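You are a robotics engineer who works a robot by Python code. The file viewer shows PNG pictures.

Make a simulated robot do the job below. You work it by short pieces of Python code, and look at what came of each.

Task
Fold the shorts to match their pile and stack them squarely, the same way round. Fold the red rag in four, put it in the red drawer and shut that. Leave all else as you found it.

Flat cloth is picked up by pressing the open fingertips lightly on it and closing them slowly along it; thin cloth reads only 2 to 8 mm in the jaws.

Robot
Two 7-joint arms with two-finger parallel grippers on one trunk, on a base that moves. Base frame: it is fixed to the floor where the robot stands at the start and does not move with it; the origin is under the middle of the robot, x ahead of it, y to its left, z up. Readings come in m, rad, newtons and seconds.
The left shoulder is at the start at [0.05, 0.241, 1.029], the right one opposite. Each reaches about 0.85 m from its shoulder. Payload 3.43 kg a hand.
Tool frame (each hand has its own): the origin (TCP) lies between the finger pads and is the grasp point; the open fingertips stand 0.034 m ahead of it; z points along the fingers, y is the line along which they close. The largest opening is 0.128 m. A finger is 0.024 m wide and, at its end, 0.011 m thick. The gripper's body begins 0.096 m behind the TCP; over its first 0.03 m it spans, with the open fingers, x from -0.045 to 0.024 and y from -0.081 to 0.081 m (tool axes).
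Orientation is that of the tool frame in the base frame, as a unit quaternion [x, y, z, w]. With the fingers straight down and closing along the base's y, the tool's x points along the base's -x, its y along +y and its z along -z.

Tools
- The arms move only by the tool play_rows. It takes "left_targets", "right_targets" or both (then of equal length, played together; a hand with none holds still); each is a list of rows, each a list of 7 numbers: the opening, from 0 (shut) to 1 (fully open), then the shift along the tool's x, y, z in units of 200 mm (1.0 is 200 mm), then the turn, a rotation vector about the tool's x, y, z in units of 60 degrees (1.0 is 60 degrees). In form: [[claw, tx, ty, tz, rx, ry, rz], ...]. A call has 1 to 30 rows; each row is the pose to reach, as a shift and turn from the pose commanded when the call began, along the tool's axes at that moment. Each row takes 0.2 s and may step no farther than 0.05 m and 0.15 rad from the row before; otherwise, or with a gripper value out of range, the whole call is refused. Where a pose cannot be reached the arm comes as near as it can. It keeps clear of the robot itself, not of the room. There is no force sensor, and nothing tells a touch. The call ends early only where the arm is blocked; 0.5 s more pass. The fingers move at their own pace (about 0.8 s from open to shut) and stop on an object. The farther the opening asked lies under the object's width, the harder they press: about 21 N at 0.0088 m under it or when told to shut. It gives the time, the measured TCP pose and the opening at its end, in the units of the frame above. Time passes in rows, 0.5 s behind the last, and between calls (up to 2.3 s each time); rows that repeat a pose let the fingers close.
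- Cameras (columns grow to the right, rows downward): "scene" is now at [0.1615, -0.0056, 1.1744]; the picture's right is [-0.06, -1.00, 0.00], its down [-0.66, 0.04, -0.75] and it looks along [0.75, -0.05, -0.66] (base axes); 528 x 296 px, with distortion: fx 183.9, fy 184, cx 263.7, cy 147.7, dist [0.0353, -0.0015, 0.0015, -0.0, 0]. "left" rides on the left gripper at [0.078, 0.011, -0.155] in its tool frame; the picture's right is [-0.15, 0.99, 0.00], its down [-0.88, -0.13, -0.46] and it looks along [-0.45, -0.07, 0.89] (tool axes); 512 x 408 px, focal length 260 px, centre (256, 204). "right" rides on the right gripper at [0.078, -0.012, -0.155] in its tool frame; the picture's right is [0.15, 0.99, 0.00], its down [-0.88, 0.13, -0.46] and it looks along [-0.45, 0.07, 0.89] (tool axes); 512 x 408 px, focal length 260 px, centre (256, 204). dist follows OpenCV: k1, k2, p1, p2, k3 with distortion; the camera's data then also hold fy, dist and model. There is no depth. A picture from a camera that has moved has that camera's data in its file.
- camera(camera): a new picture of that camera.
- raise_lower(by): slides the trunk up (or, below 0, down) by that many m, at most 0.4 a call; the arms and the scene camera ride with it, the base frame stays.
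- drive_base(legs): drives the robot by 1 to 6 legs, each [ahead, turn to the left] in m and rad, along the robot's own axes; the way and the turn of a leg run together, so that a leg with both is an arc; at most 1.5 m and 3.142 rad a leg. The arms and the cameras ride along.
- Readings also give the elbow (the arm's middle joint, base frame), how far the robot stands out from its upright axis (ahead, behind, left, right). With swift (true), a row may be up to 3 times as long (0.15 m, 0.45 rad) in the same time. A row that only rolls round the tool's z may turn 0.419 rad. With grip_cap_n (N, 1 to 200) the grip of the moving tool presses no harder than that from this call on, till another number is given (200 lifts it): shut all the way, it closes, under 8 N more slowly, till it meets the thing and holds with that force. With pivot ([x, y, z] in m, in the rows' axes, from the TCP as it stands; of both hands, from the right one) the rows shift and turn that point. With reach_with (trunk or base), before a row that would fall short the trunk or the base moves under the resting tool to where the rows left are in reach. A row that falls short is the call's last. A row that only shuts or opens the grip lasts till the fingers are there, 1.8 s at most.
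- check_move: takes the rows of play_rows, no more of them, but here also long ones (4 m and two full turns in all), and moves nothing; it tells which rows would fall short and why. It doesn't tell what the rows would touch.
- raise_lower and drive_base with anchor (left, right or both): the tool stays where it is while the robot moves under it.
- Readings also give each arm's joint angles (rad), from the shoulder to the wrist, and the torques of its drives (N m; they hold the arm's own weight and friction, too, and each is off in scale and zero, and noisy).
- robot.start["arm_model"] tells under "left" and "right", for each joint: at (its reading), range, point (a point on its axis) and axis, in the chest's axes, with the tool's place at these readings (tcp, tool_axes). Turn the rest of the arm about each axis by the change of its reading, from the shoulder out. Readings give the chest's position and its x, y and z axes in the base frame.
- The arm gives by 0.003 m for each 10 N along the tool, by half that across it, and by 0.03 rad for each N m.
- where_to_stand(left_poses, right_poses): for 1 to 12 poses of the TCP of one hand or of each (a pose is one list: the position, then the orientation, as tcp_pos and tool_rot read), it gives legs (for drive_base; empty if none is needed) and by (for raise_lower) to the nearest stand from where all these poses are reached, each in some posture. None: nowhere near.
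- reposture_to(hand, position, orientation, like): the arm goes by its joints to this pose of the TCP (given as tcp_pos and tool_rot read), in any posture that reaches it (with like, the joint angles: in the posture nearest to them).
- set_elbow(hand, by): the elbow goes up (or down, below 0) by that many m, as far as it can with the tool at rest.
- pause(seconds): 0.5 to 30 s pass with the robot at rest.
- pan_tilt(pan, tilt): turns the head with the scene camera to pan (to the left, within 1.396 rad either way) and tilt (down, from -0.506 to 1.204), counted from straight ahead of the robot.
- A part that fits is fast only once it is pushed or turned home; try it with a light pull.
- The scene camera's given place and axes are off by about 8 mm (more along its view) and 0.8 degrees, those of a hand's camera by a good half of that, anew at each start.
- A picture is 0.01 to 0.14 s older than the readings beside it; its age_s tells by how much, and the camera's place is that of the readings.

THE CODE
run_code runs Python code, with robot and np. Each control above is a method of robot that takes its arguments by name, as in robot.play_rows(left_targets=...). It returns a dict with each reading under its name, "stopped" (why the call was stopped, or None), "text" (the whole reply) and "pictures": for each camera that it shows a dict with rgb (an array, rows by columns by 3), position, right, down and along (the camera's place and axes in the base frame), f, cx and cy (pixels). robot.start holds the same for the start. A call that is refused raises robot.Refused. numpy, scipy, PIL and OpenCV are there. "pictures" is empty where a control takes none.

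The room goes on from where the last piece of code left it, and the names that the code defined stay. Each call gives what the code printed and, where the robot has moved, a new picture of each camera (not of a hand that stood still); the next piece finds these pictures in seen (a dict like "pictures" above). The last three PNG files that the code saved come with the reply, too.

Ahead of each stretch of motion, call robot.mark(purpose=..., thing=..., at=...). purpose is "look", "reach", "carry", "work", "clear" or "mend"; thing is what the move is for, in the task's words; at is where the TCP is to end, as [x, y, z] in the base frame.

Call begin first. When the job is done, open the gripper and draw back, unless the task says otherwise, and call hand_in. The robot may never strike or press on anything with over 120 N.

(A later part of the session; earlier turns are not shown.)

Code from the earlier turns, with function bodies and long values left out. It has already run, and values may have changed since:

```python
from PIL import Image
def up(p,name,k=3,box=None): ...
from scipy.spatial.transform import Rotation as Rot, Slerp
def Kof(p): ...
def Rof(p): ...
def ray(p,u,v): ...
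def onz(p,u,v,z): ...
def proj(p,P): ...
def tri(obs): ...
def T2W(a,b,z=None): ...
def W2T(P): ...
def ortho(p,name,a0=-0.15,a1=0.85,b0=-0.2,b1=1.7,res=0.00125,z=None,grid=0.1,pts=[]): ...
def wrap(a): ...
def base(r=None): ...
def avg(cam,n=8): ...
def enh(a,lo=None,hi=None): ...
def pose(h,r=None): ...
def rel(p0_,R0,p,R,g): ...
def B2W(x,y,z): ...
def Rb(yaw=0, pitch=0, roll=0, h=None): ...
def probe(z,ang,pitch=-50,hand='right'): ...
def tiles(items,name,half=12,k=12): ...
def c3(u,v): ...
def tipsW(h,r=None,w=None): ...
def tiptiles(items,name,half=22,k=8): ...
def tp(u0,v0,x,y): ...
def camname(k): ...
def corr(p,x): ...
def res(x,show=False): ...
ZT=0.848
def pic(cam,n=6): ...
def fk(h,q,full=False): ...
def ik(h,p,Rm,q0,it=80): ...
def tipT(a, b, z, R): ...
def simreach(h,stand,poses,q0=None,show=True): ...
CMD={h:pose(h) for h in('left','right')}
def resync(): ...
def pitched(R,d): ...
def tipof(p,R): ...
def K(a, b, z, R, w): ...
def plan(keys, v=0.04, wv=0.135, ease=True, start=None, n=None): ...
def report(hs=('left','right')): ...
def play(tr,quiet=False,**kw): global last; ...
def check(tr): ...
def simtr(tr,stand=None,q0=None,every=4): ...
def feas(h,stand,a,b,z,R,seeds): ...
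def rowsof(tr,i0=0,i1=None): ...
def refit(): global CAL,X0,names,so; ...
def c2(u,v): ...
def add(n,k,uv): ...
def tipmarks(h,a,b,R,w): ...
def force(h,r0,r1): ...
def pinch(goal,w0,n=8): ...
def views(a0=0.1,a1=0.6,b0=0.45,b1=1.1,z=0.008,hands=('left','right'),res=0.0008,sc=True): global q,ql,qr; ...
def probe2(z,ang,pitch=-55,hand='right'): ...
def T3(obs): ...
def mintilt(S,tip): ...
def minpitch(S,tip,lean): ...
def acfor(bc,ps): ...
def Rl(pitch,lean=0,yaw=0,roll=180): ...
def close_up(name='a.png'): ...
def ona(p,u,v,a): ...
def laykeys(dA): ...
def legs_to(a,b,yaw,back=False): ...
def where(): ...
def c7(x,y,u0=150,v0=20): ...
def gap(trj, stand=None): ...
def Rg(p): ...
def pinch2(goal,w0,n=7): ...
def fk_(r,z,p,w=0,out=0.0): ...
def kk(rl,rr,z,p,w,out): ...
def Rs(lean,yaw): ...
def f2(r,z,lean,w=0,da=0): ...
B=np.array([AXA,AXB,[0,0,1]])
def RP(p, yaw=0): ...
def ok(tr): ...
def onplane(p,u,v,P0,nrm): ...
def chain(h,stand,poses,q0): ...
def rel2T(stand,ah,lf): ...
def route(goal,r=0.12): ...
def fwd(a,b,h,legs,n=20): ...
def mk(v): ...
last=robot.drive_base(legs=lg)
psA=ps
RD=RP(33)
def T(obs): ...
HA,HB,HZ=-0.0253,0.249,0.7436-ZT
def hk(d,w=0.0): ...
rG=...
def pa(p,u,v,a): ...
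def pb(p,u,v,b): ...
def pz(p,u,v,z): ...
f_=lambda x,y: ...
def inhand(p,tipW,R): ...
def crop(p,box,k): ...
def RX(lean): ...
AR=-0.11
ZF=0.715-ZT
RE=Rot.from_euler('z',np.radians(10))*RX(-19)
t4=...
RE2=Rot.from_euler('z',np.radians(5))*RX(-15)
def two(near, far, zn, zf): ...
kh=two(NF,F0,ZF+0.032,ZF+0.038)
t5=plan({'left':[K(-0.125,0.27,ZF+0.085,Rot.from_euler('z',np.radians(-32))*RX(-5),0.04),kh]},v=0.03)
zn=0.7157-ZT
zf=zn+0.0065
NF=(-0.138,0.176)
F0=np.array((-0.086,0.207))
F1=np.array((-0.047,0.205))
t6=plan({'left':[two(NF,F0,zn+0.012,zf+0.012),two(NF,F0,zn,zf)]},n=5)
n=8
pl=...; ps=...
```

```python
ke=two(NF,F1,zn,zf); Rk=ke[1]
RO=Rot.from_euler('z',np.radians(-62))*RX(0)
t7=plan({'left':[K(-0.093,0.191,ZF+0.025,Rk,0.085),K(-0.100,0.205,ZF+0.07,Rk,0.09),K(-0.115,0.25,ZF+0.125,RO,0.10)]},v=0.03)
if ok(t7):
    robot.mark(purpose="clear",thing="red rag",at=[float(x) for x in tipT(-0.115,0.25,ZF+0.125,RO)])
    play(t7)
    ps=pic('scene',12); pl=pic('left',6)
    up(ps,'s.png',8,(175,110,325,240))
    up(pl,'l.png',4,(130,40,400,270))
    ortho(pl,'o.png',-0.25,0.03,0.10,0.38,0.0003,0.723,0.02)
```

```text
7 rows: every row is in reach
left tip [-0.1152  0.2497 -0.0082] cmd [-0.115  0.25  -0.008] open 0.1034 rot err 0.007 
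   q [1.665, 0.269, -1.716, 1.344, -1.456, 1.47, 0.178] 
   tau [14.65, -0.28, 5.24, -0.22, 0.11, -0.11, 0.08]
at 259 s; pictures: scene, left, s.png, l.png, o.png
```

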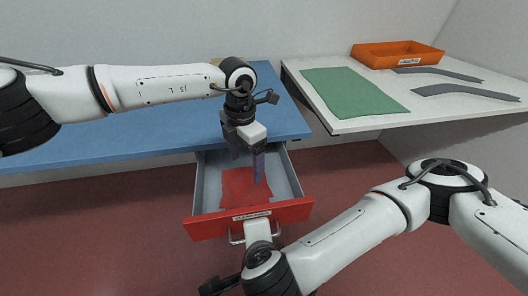

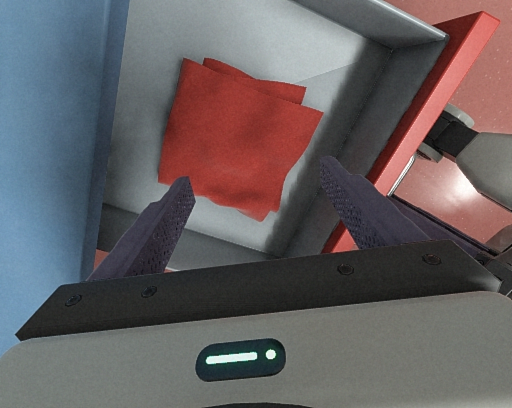

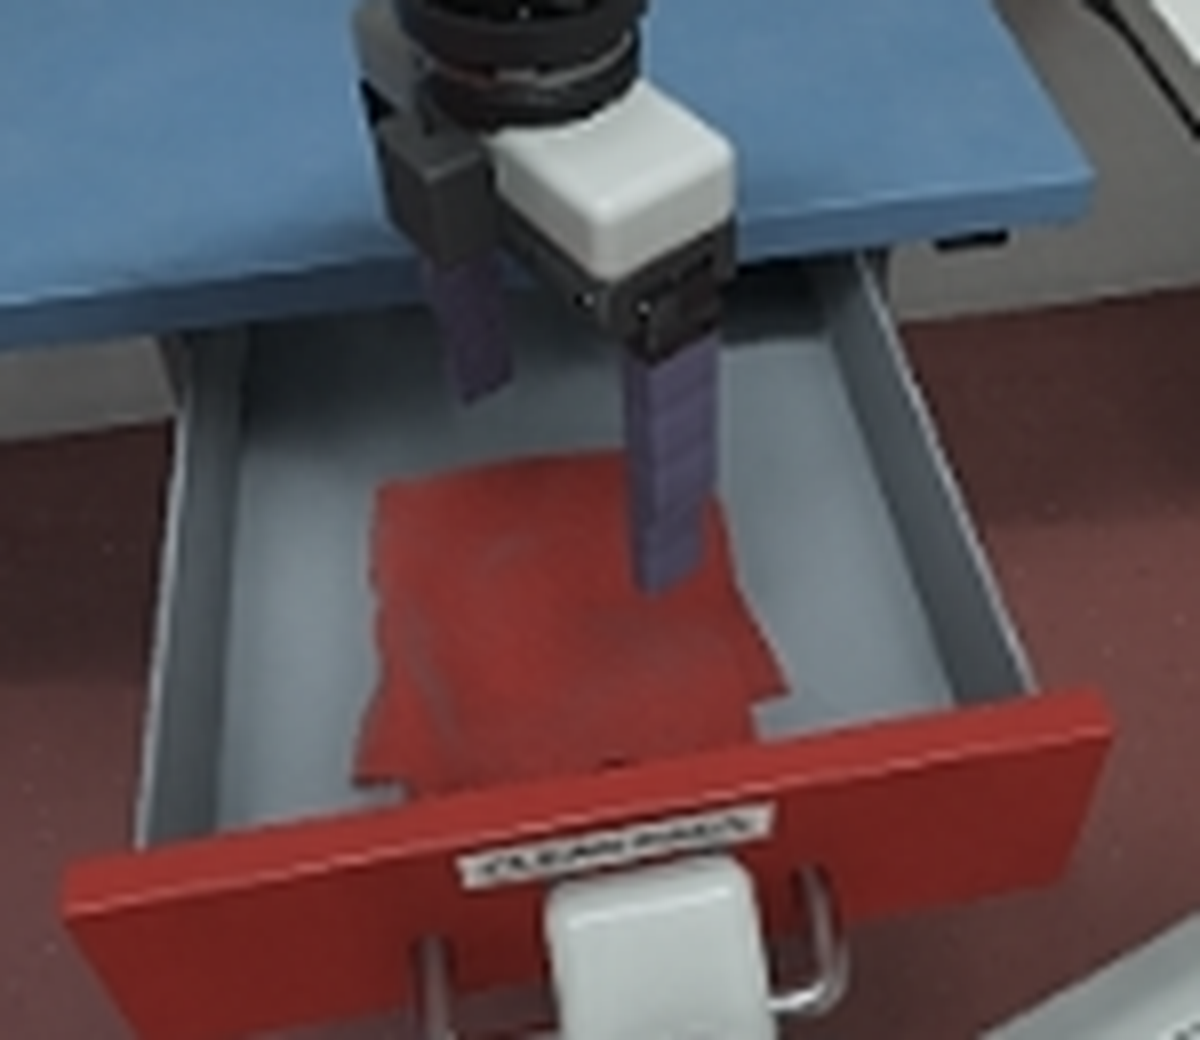

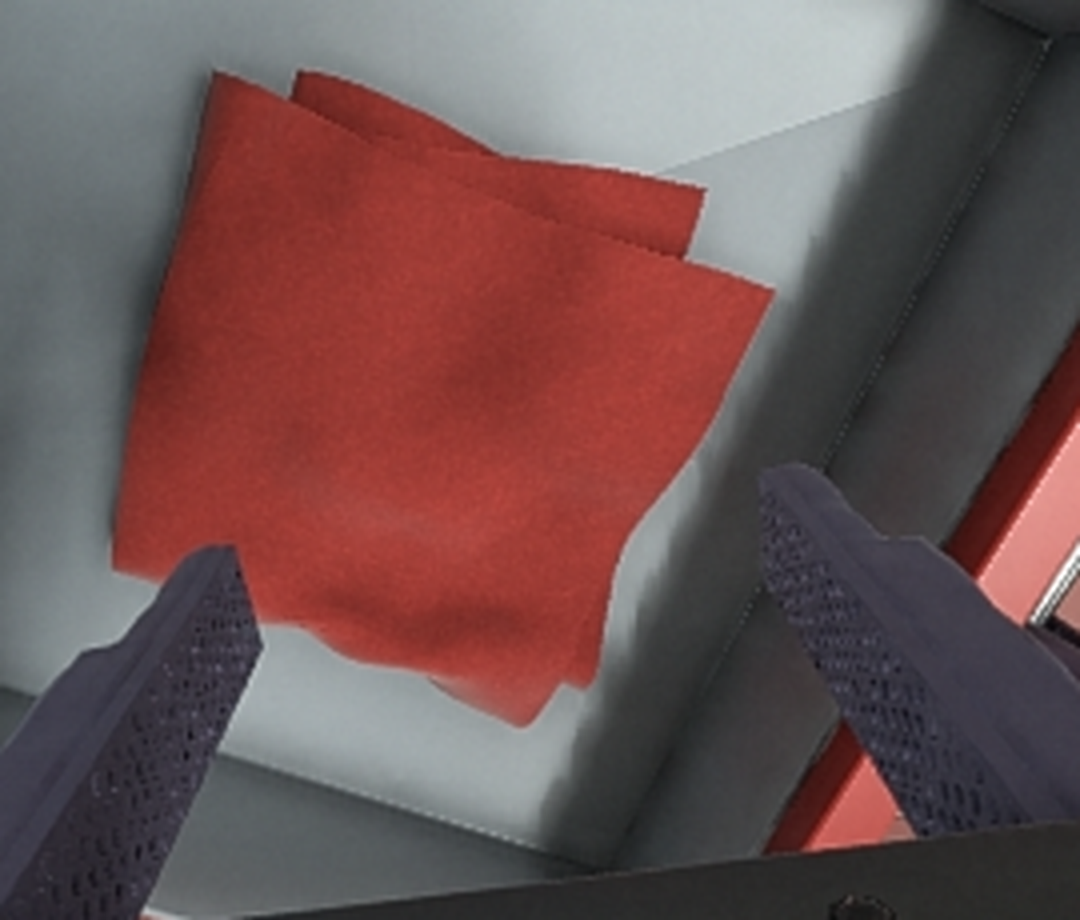

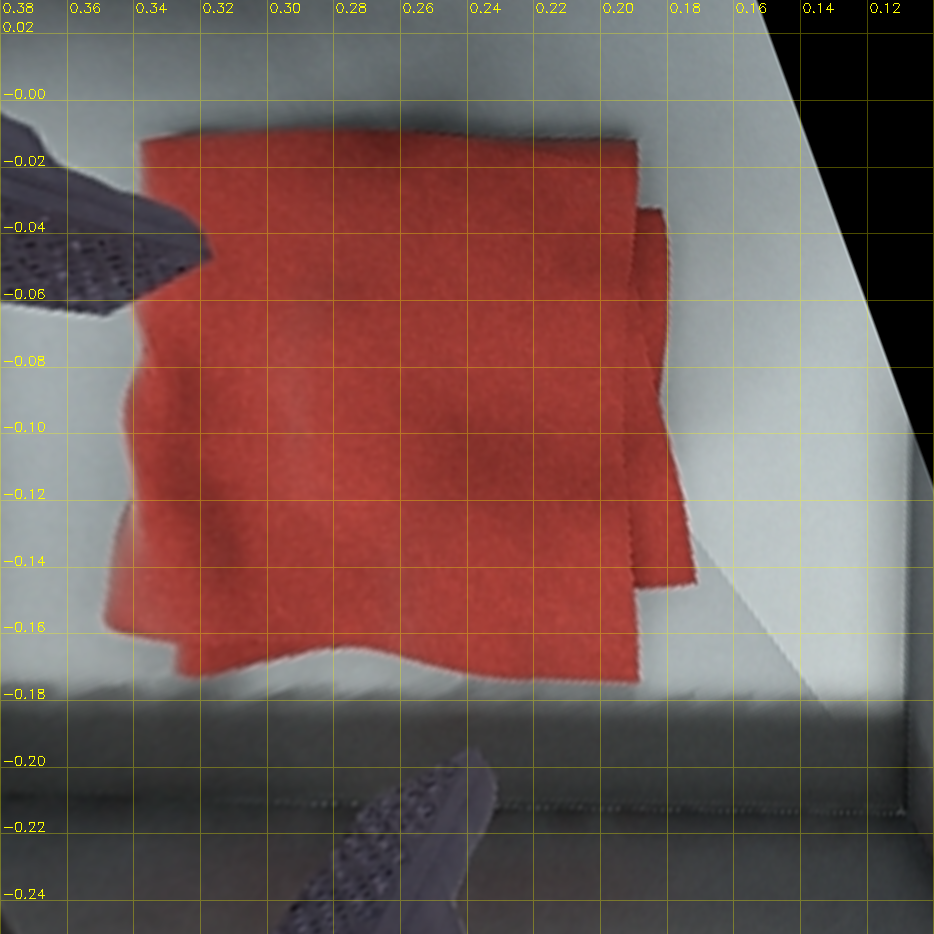

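```python
RQ=Rot.from_euler('z',np.radians(-50))*RX(-5)
N=24
tl=plan({'left':[K(-0.135,0.36,0.055,RO,0.11),K(-0.165,0.49,0.105,RQ,0.125),K(-0.185,0.56,0.12,RQ,0.128)]},n=11)['left']
tl=tl+[tl[-1]]*(N-len(tl))
u_=np.linspace(0,1,N+1)[1:]; s_=u_**3*(10-15*u_+6*u_**2); s_=0.7*s_+0.3*(3*u_**2-2*u_**3)
ds=0.245-(0.245+0.002)*s_
trr=[(tipT(HA-d,HB+0.011*d+0.0005,HZ+0.0005,RD),RD,0.0) for d in ds]
t8={'left':tl,'right':trr}
print(np.round(ds,3),gap(t8))
if ok(t8):
    robot.mark(purpose="work",thing="red drawer: push it shut",at=[float(x) for x in tipT(HA,HB,HZ,RD)])
    play(t8); print(force('right',rG,last))
    ps=pic('scene',10); pr=pic('right',5)
    up(ps,'s.png',8,(175,100,325,200)); up(pr,'r.png',2,None)
```

```text
[ 0.245  0.243  0.239  0.233  0.226  0.216  0.203  0.19   0.174  0.157
  0.14   0.122  0.103  0.086  0.069  0.053  0.04   0.027  0.017  0.01
  0.004  0.    -0.002 -0.002] 0.3179774762959836
24 rows: every row is in reach
left tip [-0.1852  0.5592  0.1193] cmd [-0.185  0.56   0.12 ] open 0.1273 rot err 0.003 
   q [1.925, 1.225, -1.59, 1.871, -1.265, 1.834, 0.021] 
   tau [8.53, -3.6, 5.03, -0.64, 0.15, -0.12, 0.05]
right tip [-0.0248  0.2495 -0.1034] cmd [-0.0233  0.2495 -0.1039] open 0.0139 rot err 0.004 
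   q [1.319, 0.03, -1.684, 1.246, -2.323, 1.138, -0.337] 
   tau [13.91, -0.4, 4.58, 0.27, -0.35, 0.27, -0.07]
(array([-2.3, -0. ,  0.3]), np.float64(-0.8))
at 264 s; pictures: scene, right, left, s.png, r.png
```

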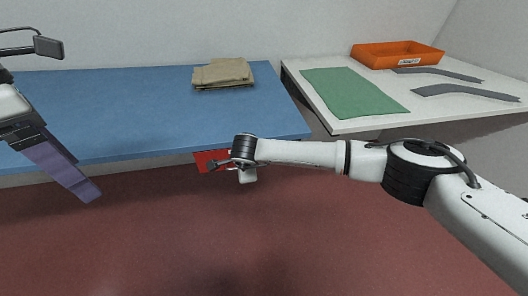

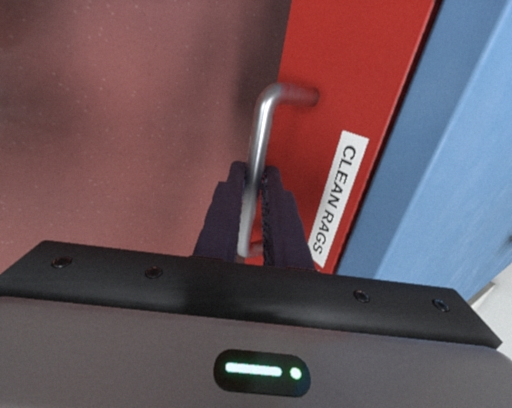

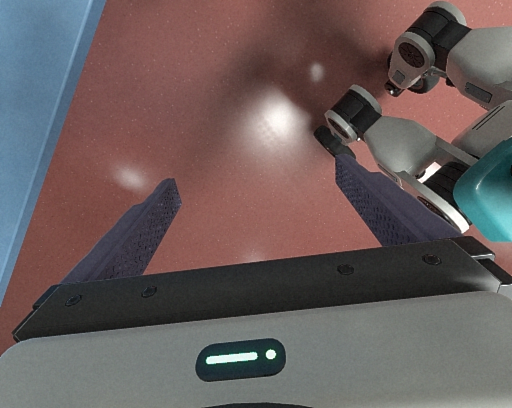

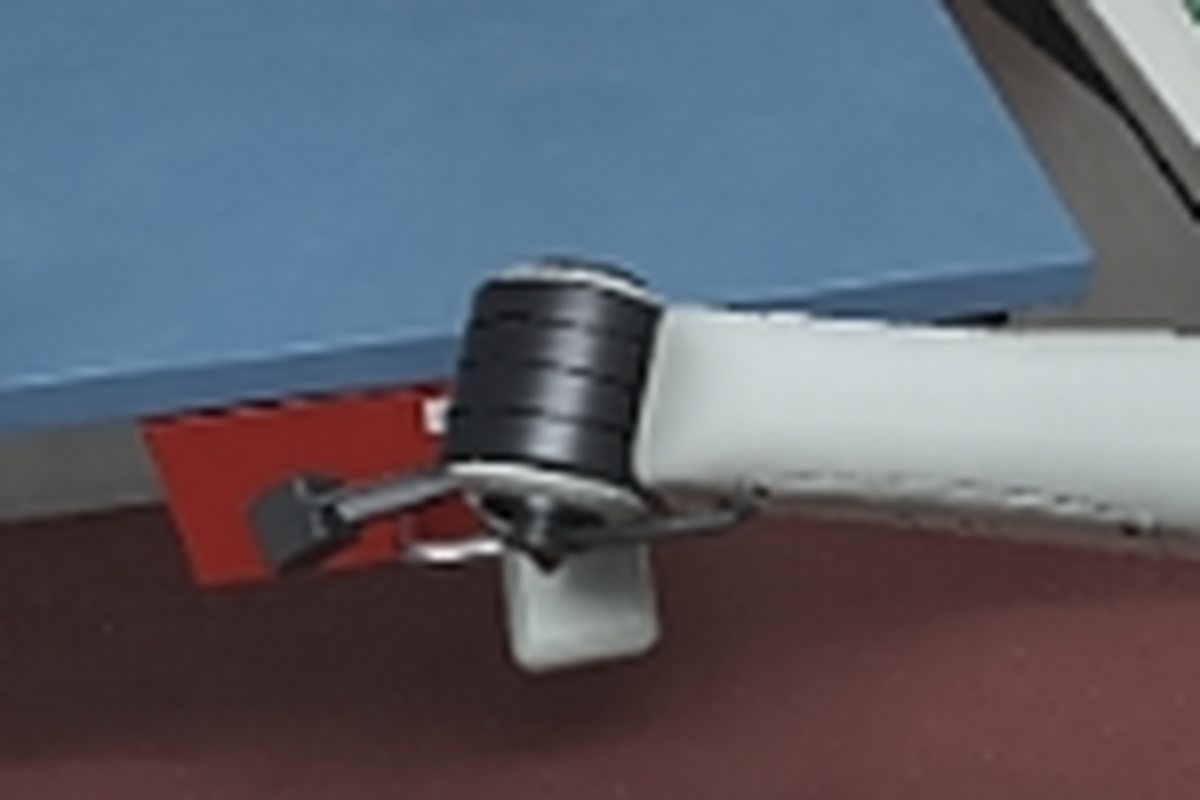

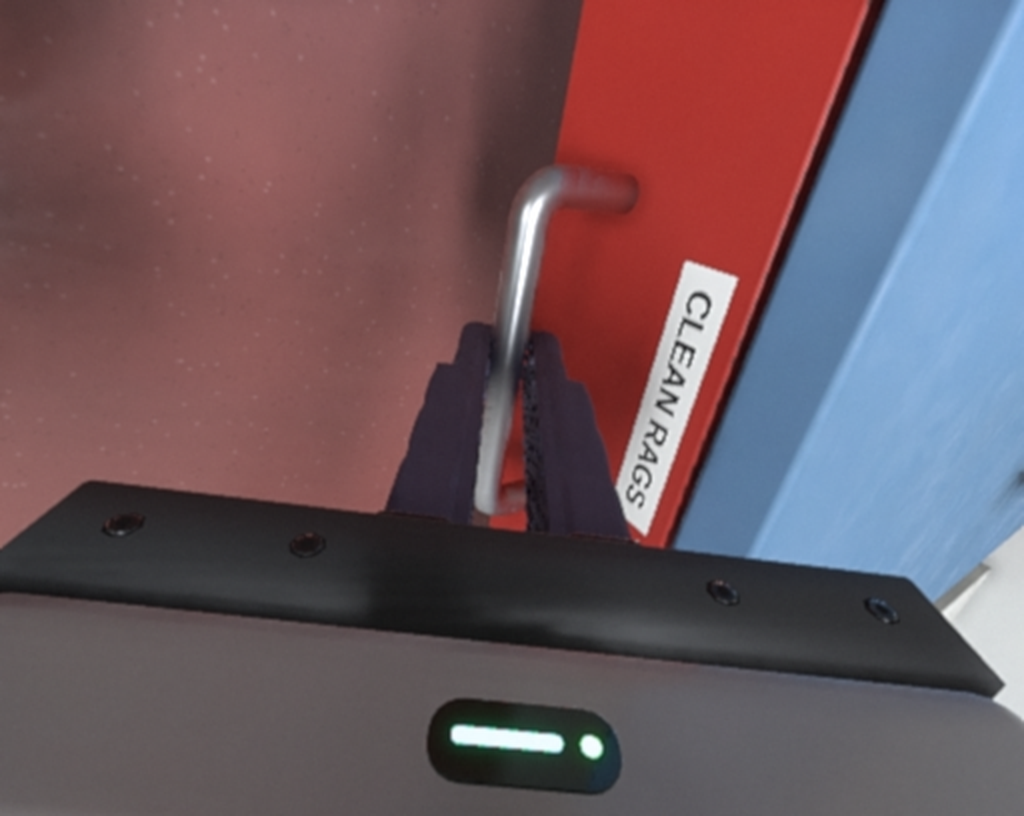

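```python
robot.mark(purpose="clear",thing="red drawer",at=[float(x) for x in tipT(-0.20,0.06,0.05,RP(30,-8))])
t9={'right':[(tipT(HA+0.001,HB+0.0005,HZ+0.0008,RD),RD,0.030/0.128)]}
st_=t9['right'][0]
t9b=plan({'right':[K(HA-0.0195,HB,HZ+0.031,RD,0.032),K(-0.075,0.243,-0.03,RD,0.045),K(-0.135,0.18,0.02,RP(32,-3),0.09),K(-0.20,0.06,0.05,RP(30,-8),0.128)]},v=0.035,start={'right':K(HA+0.001,HB+0.0005,HZ+0.0008,RD,0.030)})
print([ (np.round(tipof(t[0],t[1]),3).tolist(),round(float(t[2])*0.128,3)) for t in t9b['right']])
t9['right']+= [st_,st_]+t9b['right']
good=ok(t9); print(good)
```

```text
[([-0.031, 0.249, -0.094], 0.031), ([-0.044, 0.249, -0.074], 0.032), ([-0.062, 0.246, -0.047], 0.04), ([-0.081, 0.24, -0.024], 0.049), ([-0.101, 0.224, -0.005], 0.064), ([-0.12, 0.2, 0.011], 0.078), ([-0.138, 0.175, 0.022], 0.092), ([-0.155, 0.15, 0.032], 0.101), ([-0.171, 0.123, 0.04], 0.109), ([-0.185, 0.094, 0.046], 0.118), ([-0.195, 0.071, 0.049], 0.125), ([-0.2, 0.06, 0.05], 0.128)]
15 rows: every row is in reach
True
at 264 s; pictures: scene
```

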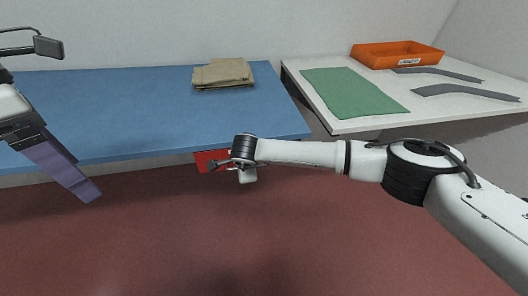

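```python
t9={'right':[(CMD['right'][0],CMD['right'][1],0.030/0.128)]+t9b['right']}
if ok(t9):
    play(t9)
    ps=pic('scene',20); pr=pic('right',5)
    up(ps,'s.png',8,(165,40,335,200))
    print('left bend',T([(ps,227,168.7),(ps,227,168.7)]) if False else '')
    a_=np.array(psA['rgb'],float); b_=np.array(ps['rgb'],float)
    im=np.vstack([a_[135:180,185:300],b_[135:180,185:300]])
    Image.fromarray(np.clip(im,0,255).astype(np.uint8)).resize((1150,900),Image.LANCZOS).save('cmp.png')
    print(np.round(np.array(psA['position'])-np.array(ps['position']),4))
    ortho(ps,'o.png',0.25,0.85,0.0,0.6,0.0006,ZT+0.04,0.05)
```

```text
13 rows: every row is in reach
right tip [-0.1991  0.06    0.0502] cmd [-0.2   0.06  0.05] open 0.1277 rot err 0.005 
   q [1.576, 0.808, -1.492, 2.248, -2.026, 1.534, -0.188] 
   tau [11.42, -0.15, 6.1, -1.18, -0.57, 0.01, 0.03]
left bend 
[0.     0.     0.0006]
at 268 s; pictures: scene, right, s.png, cmp.png, o.png
```

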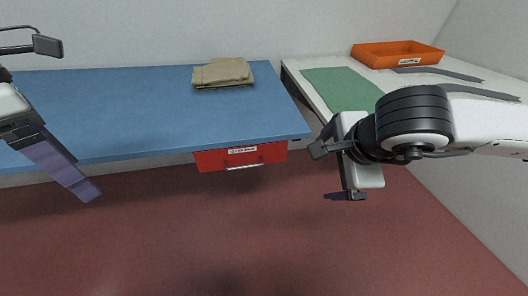

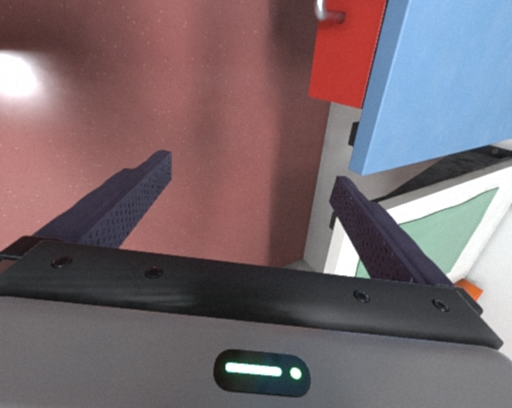

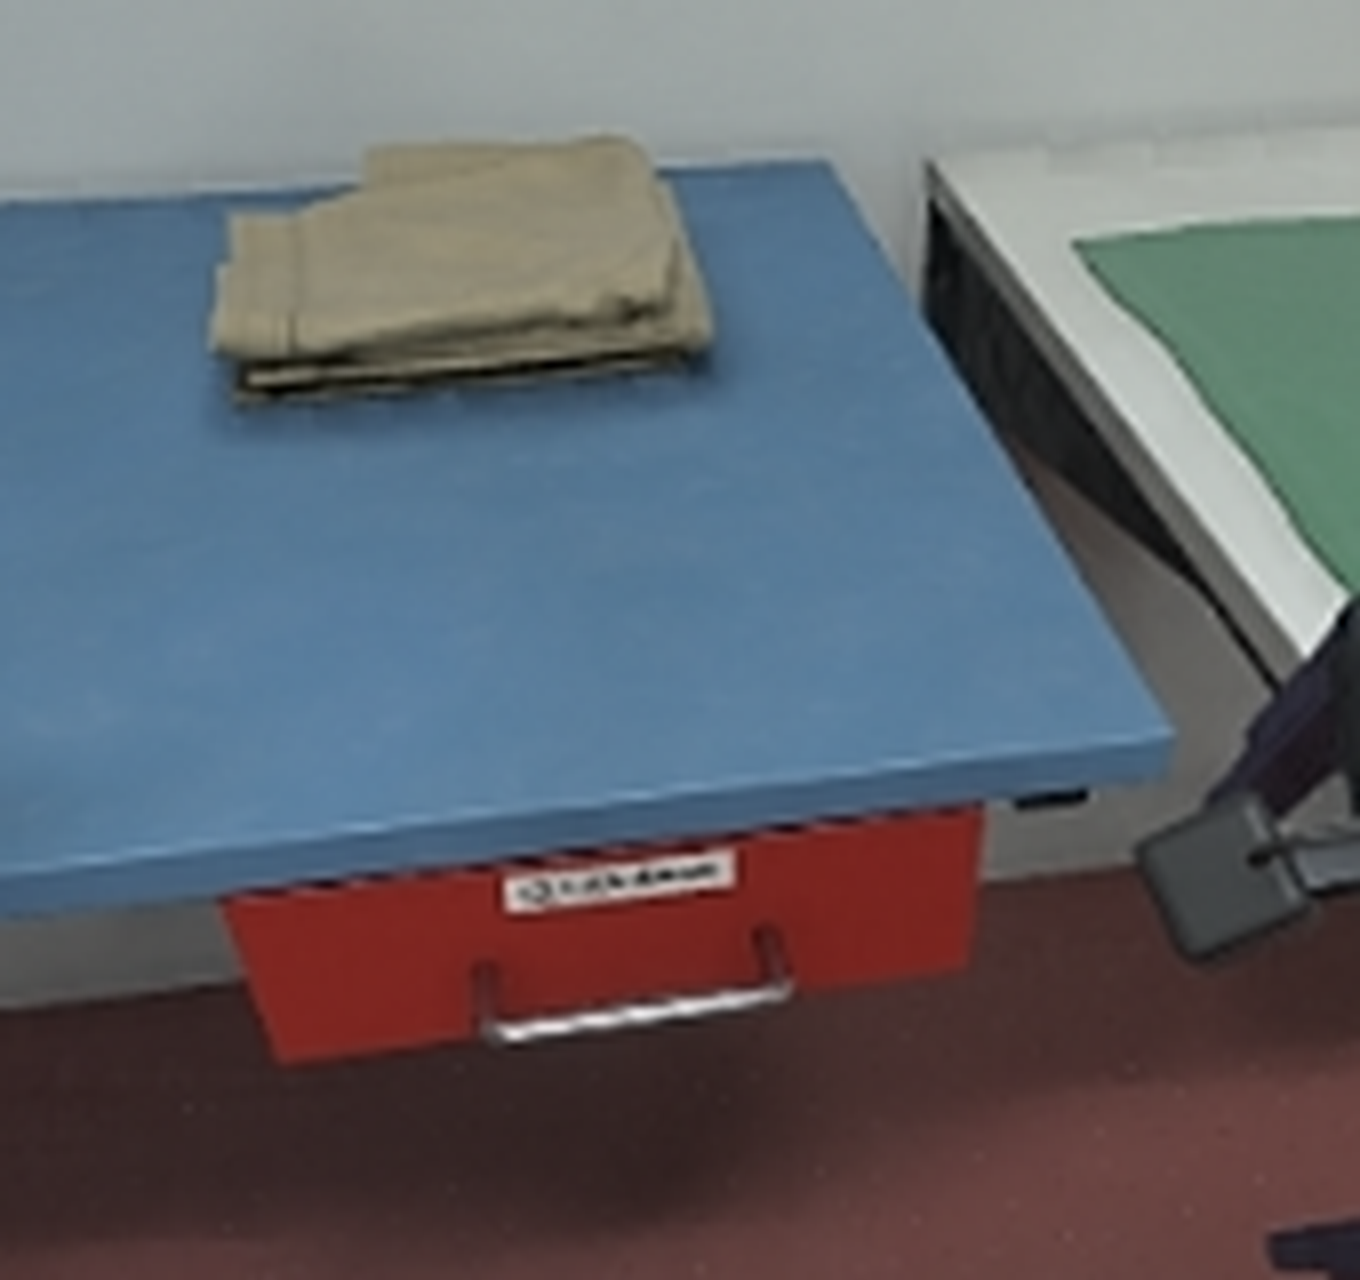

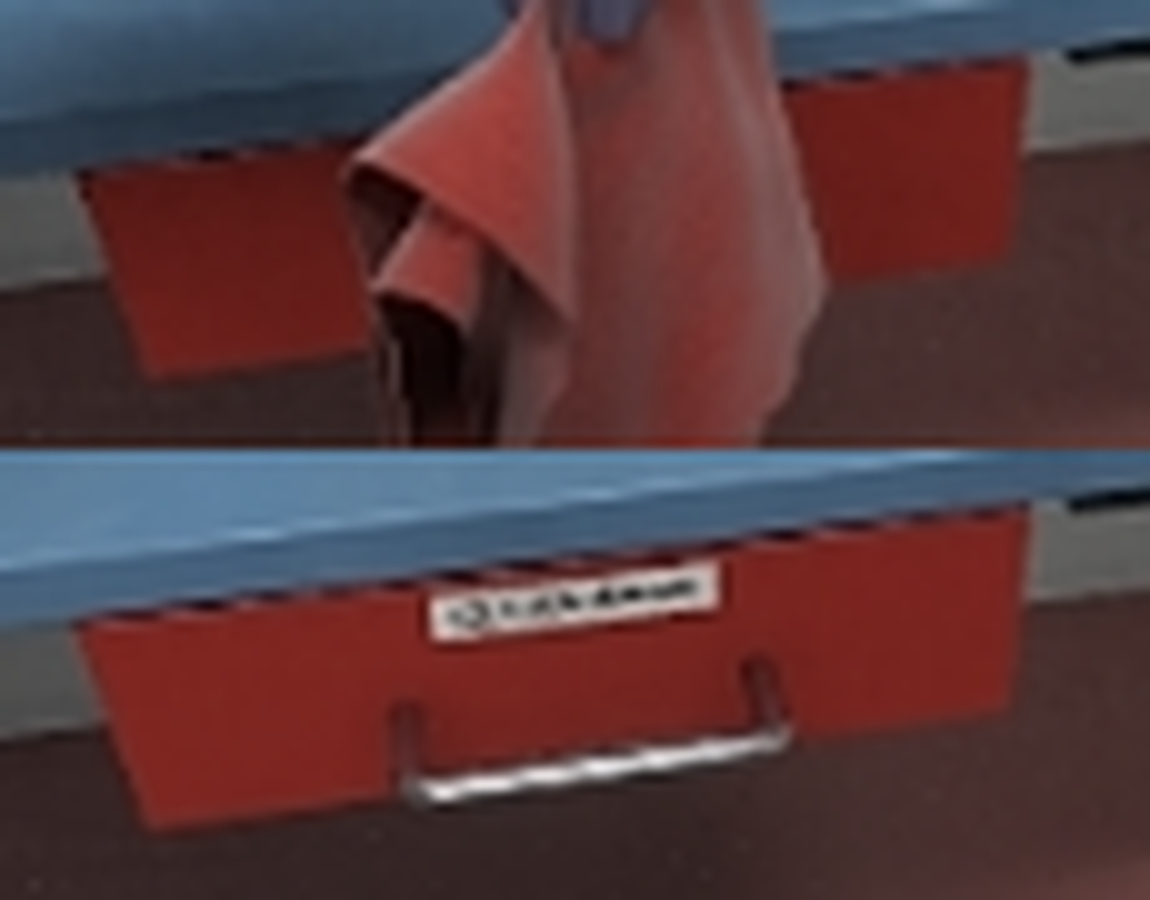

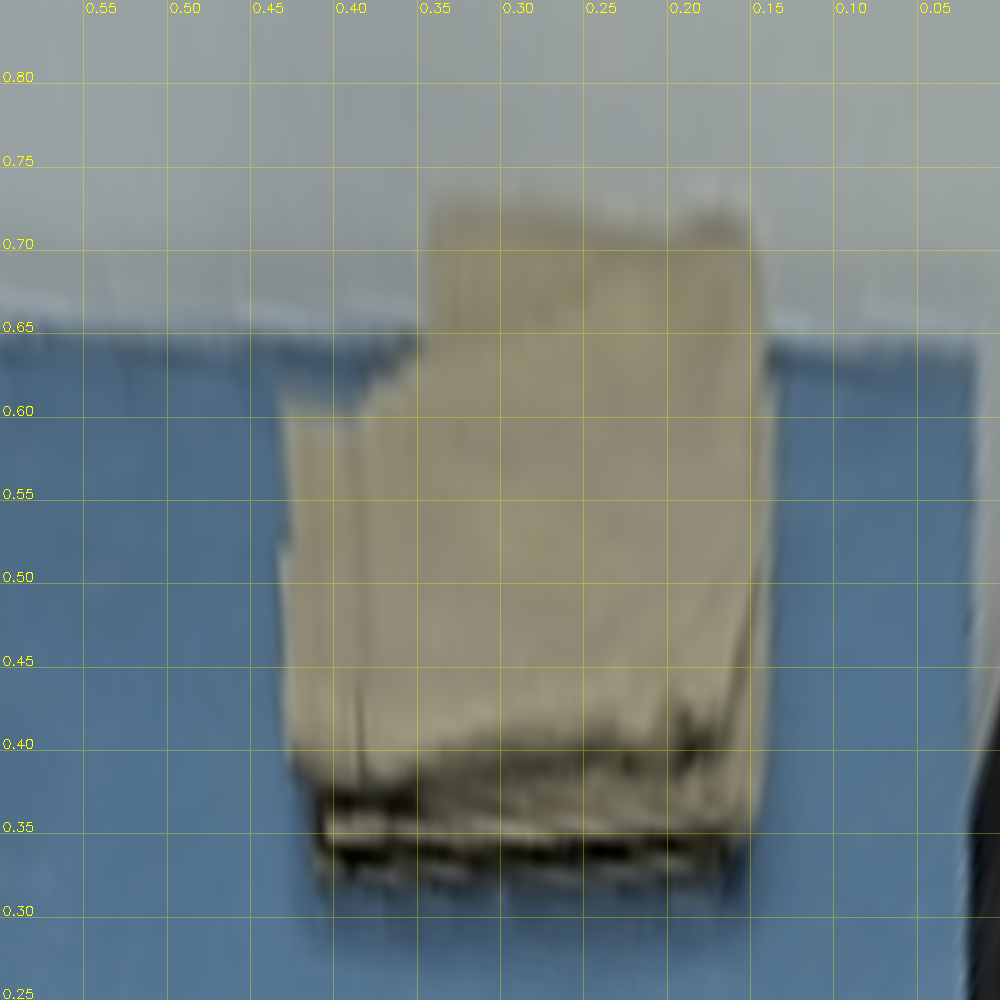

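Request:
hand_in()

```text
Handed in.
```

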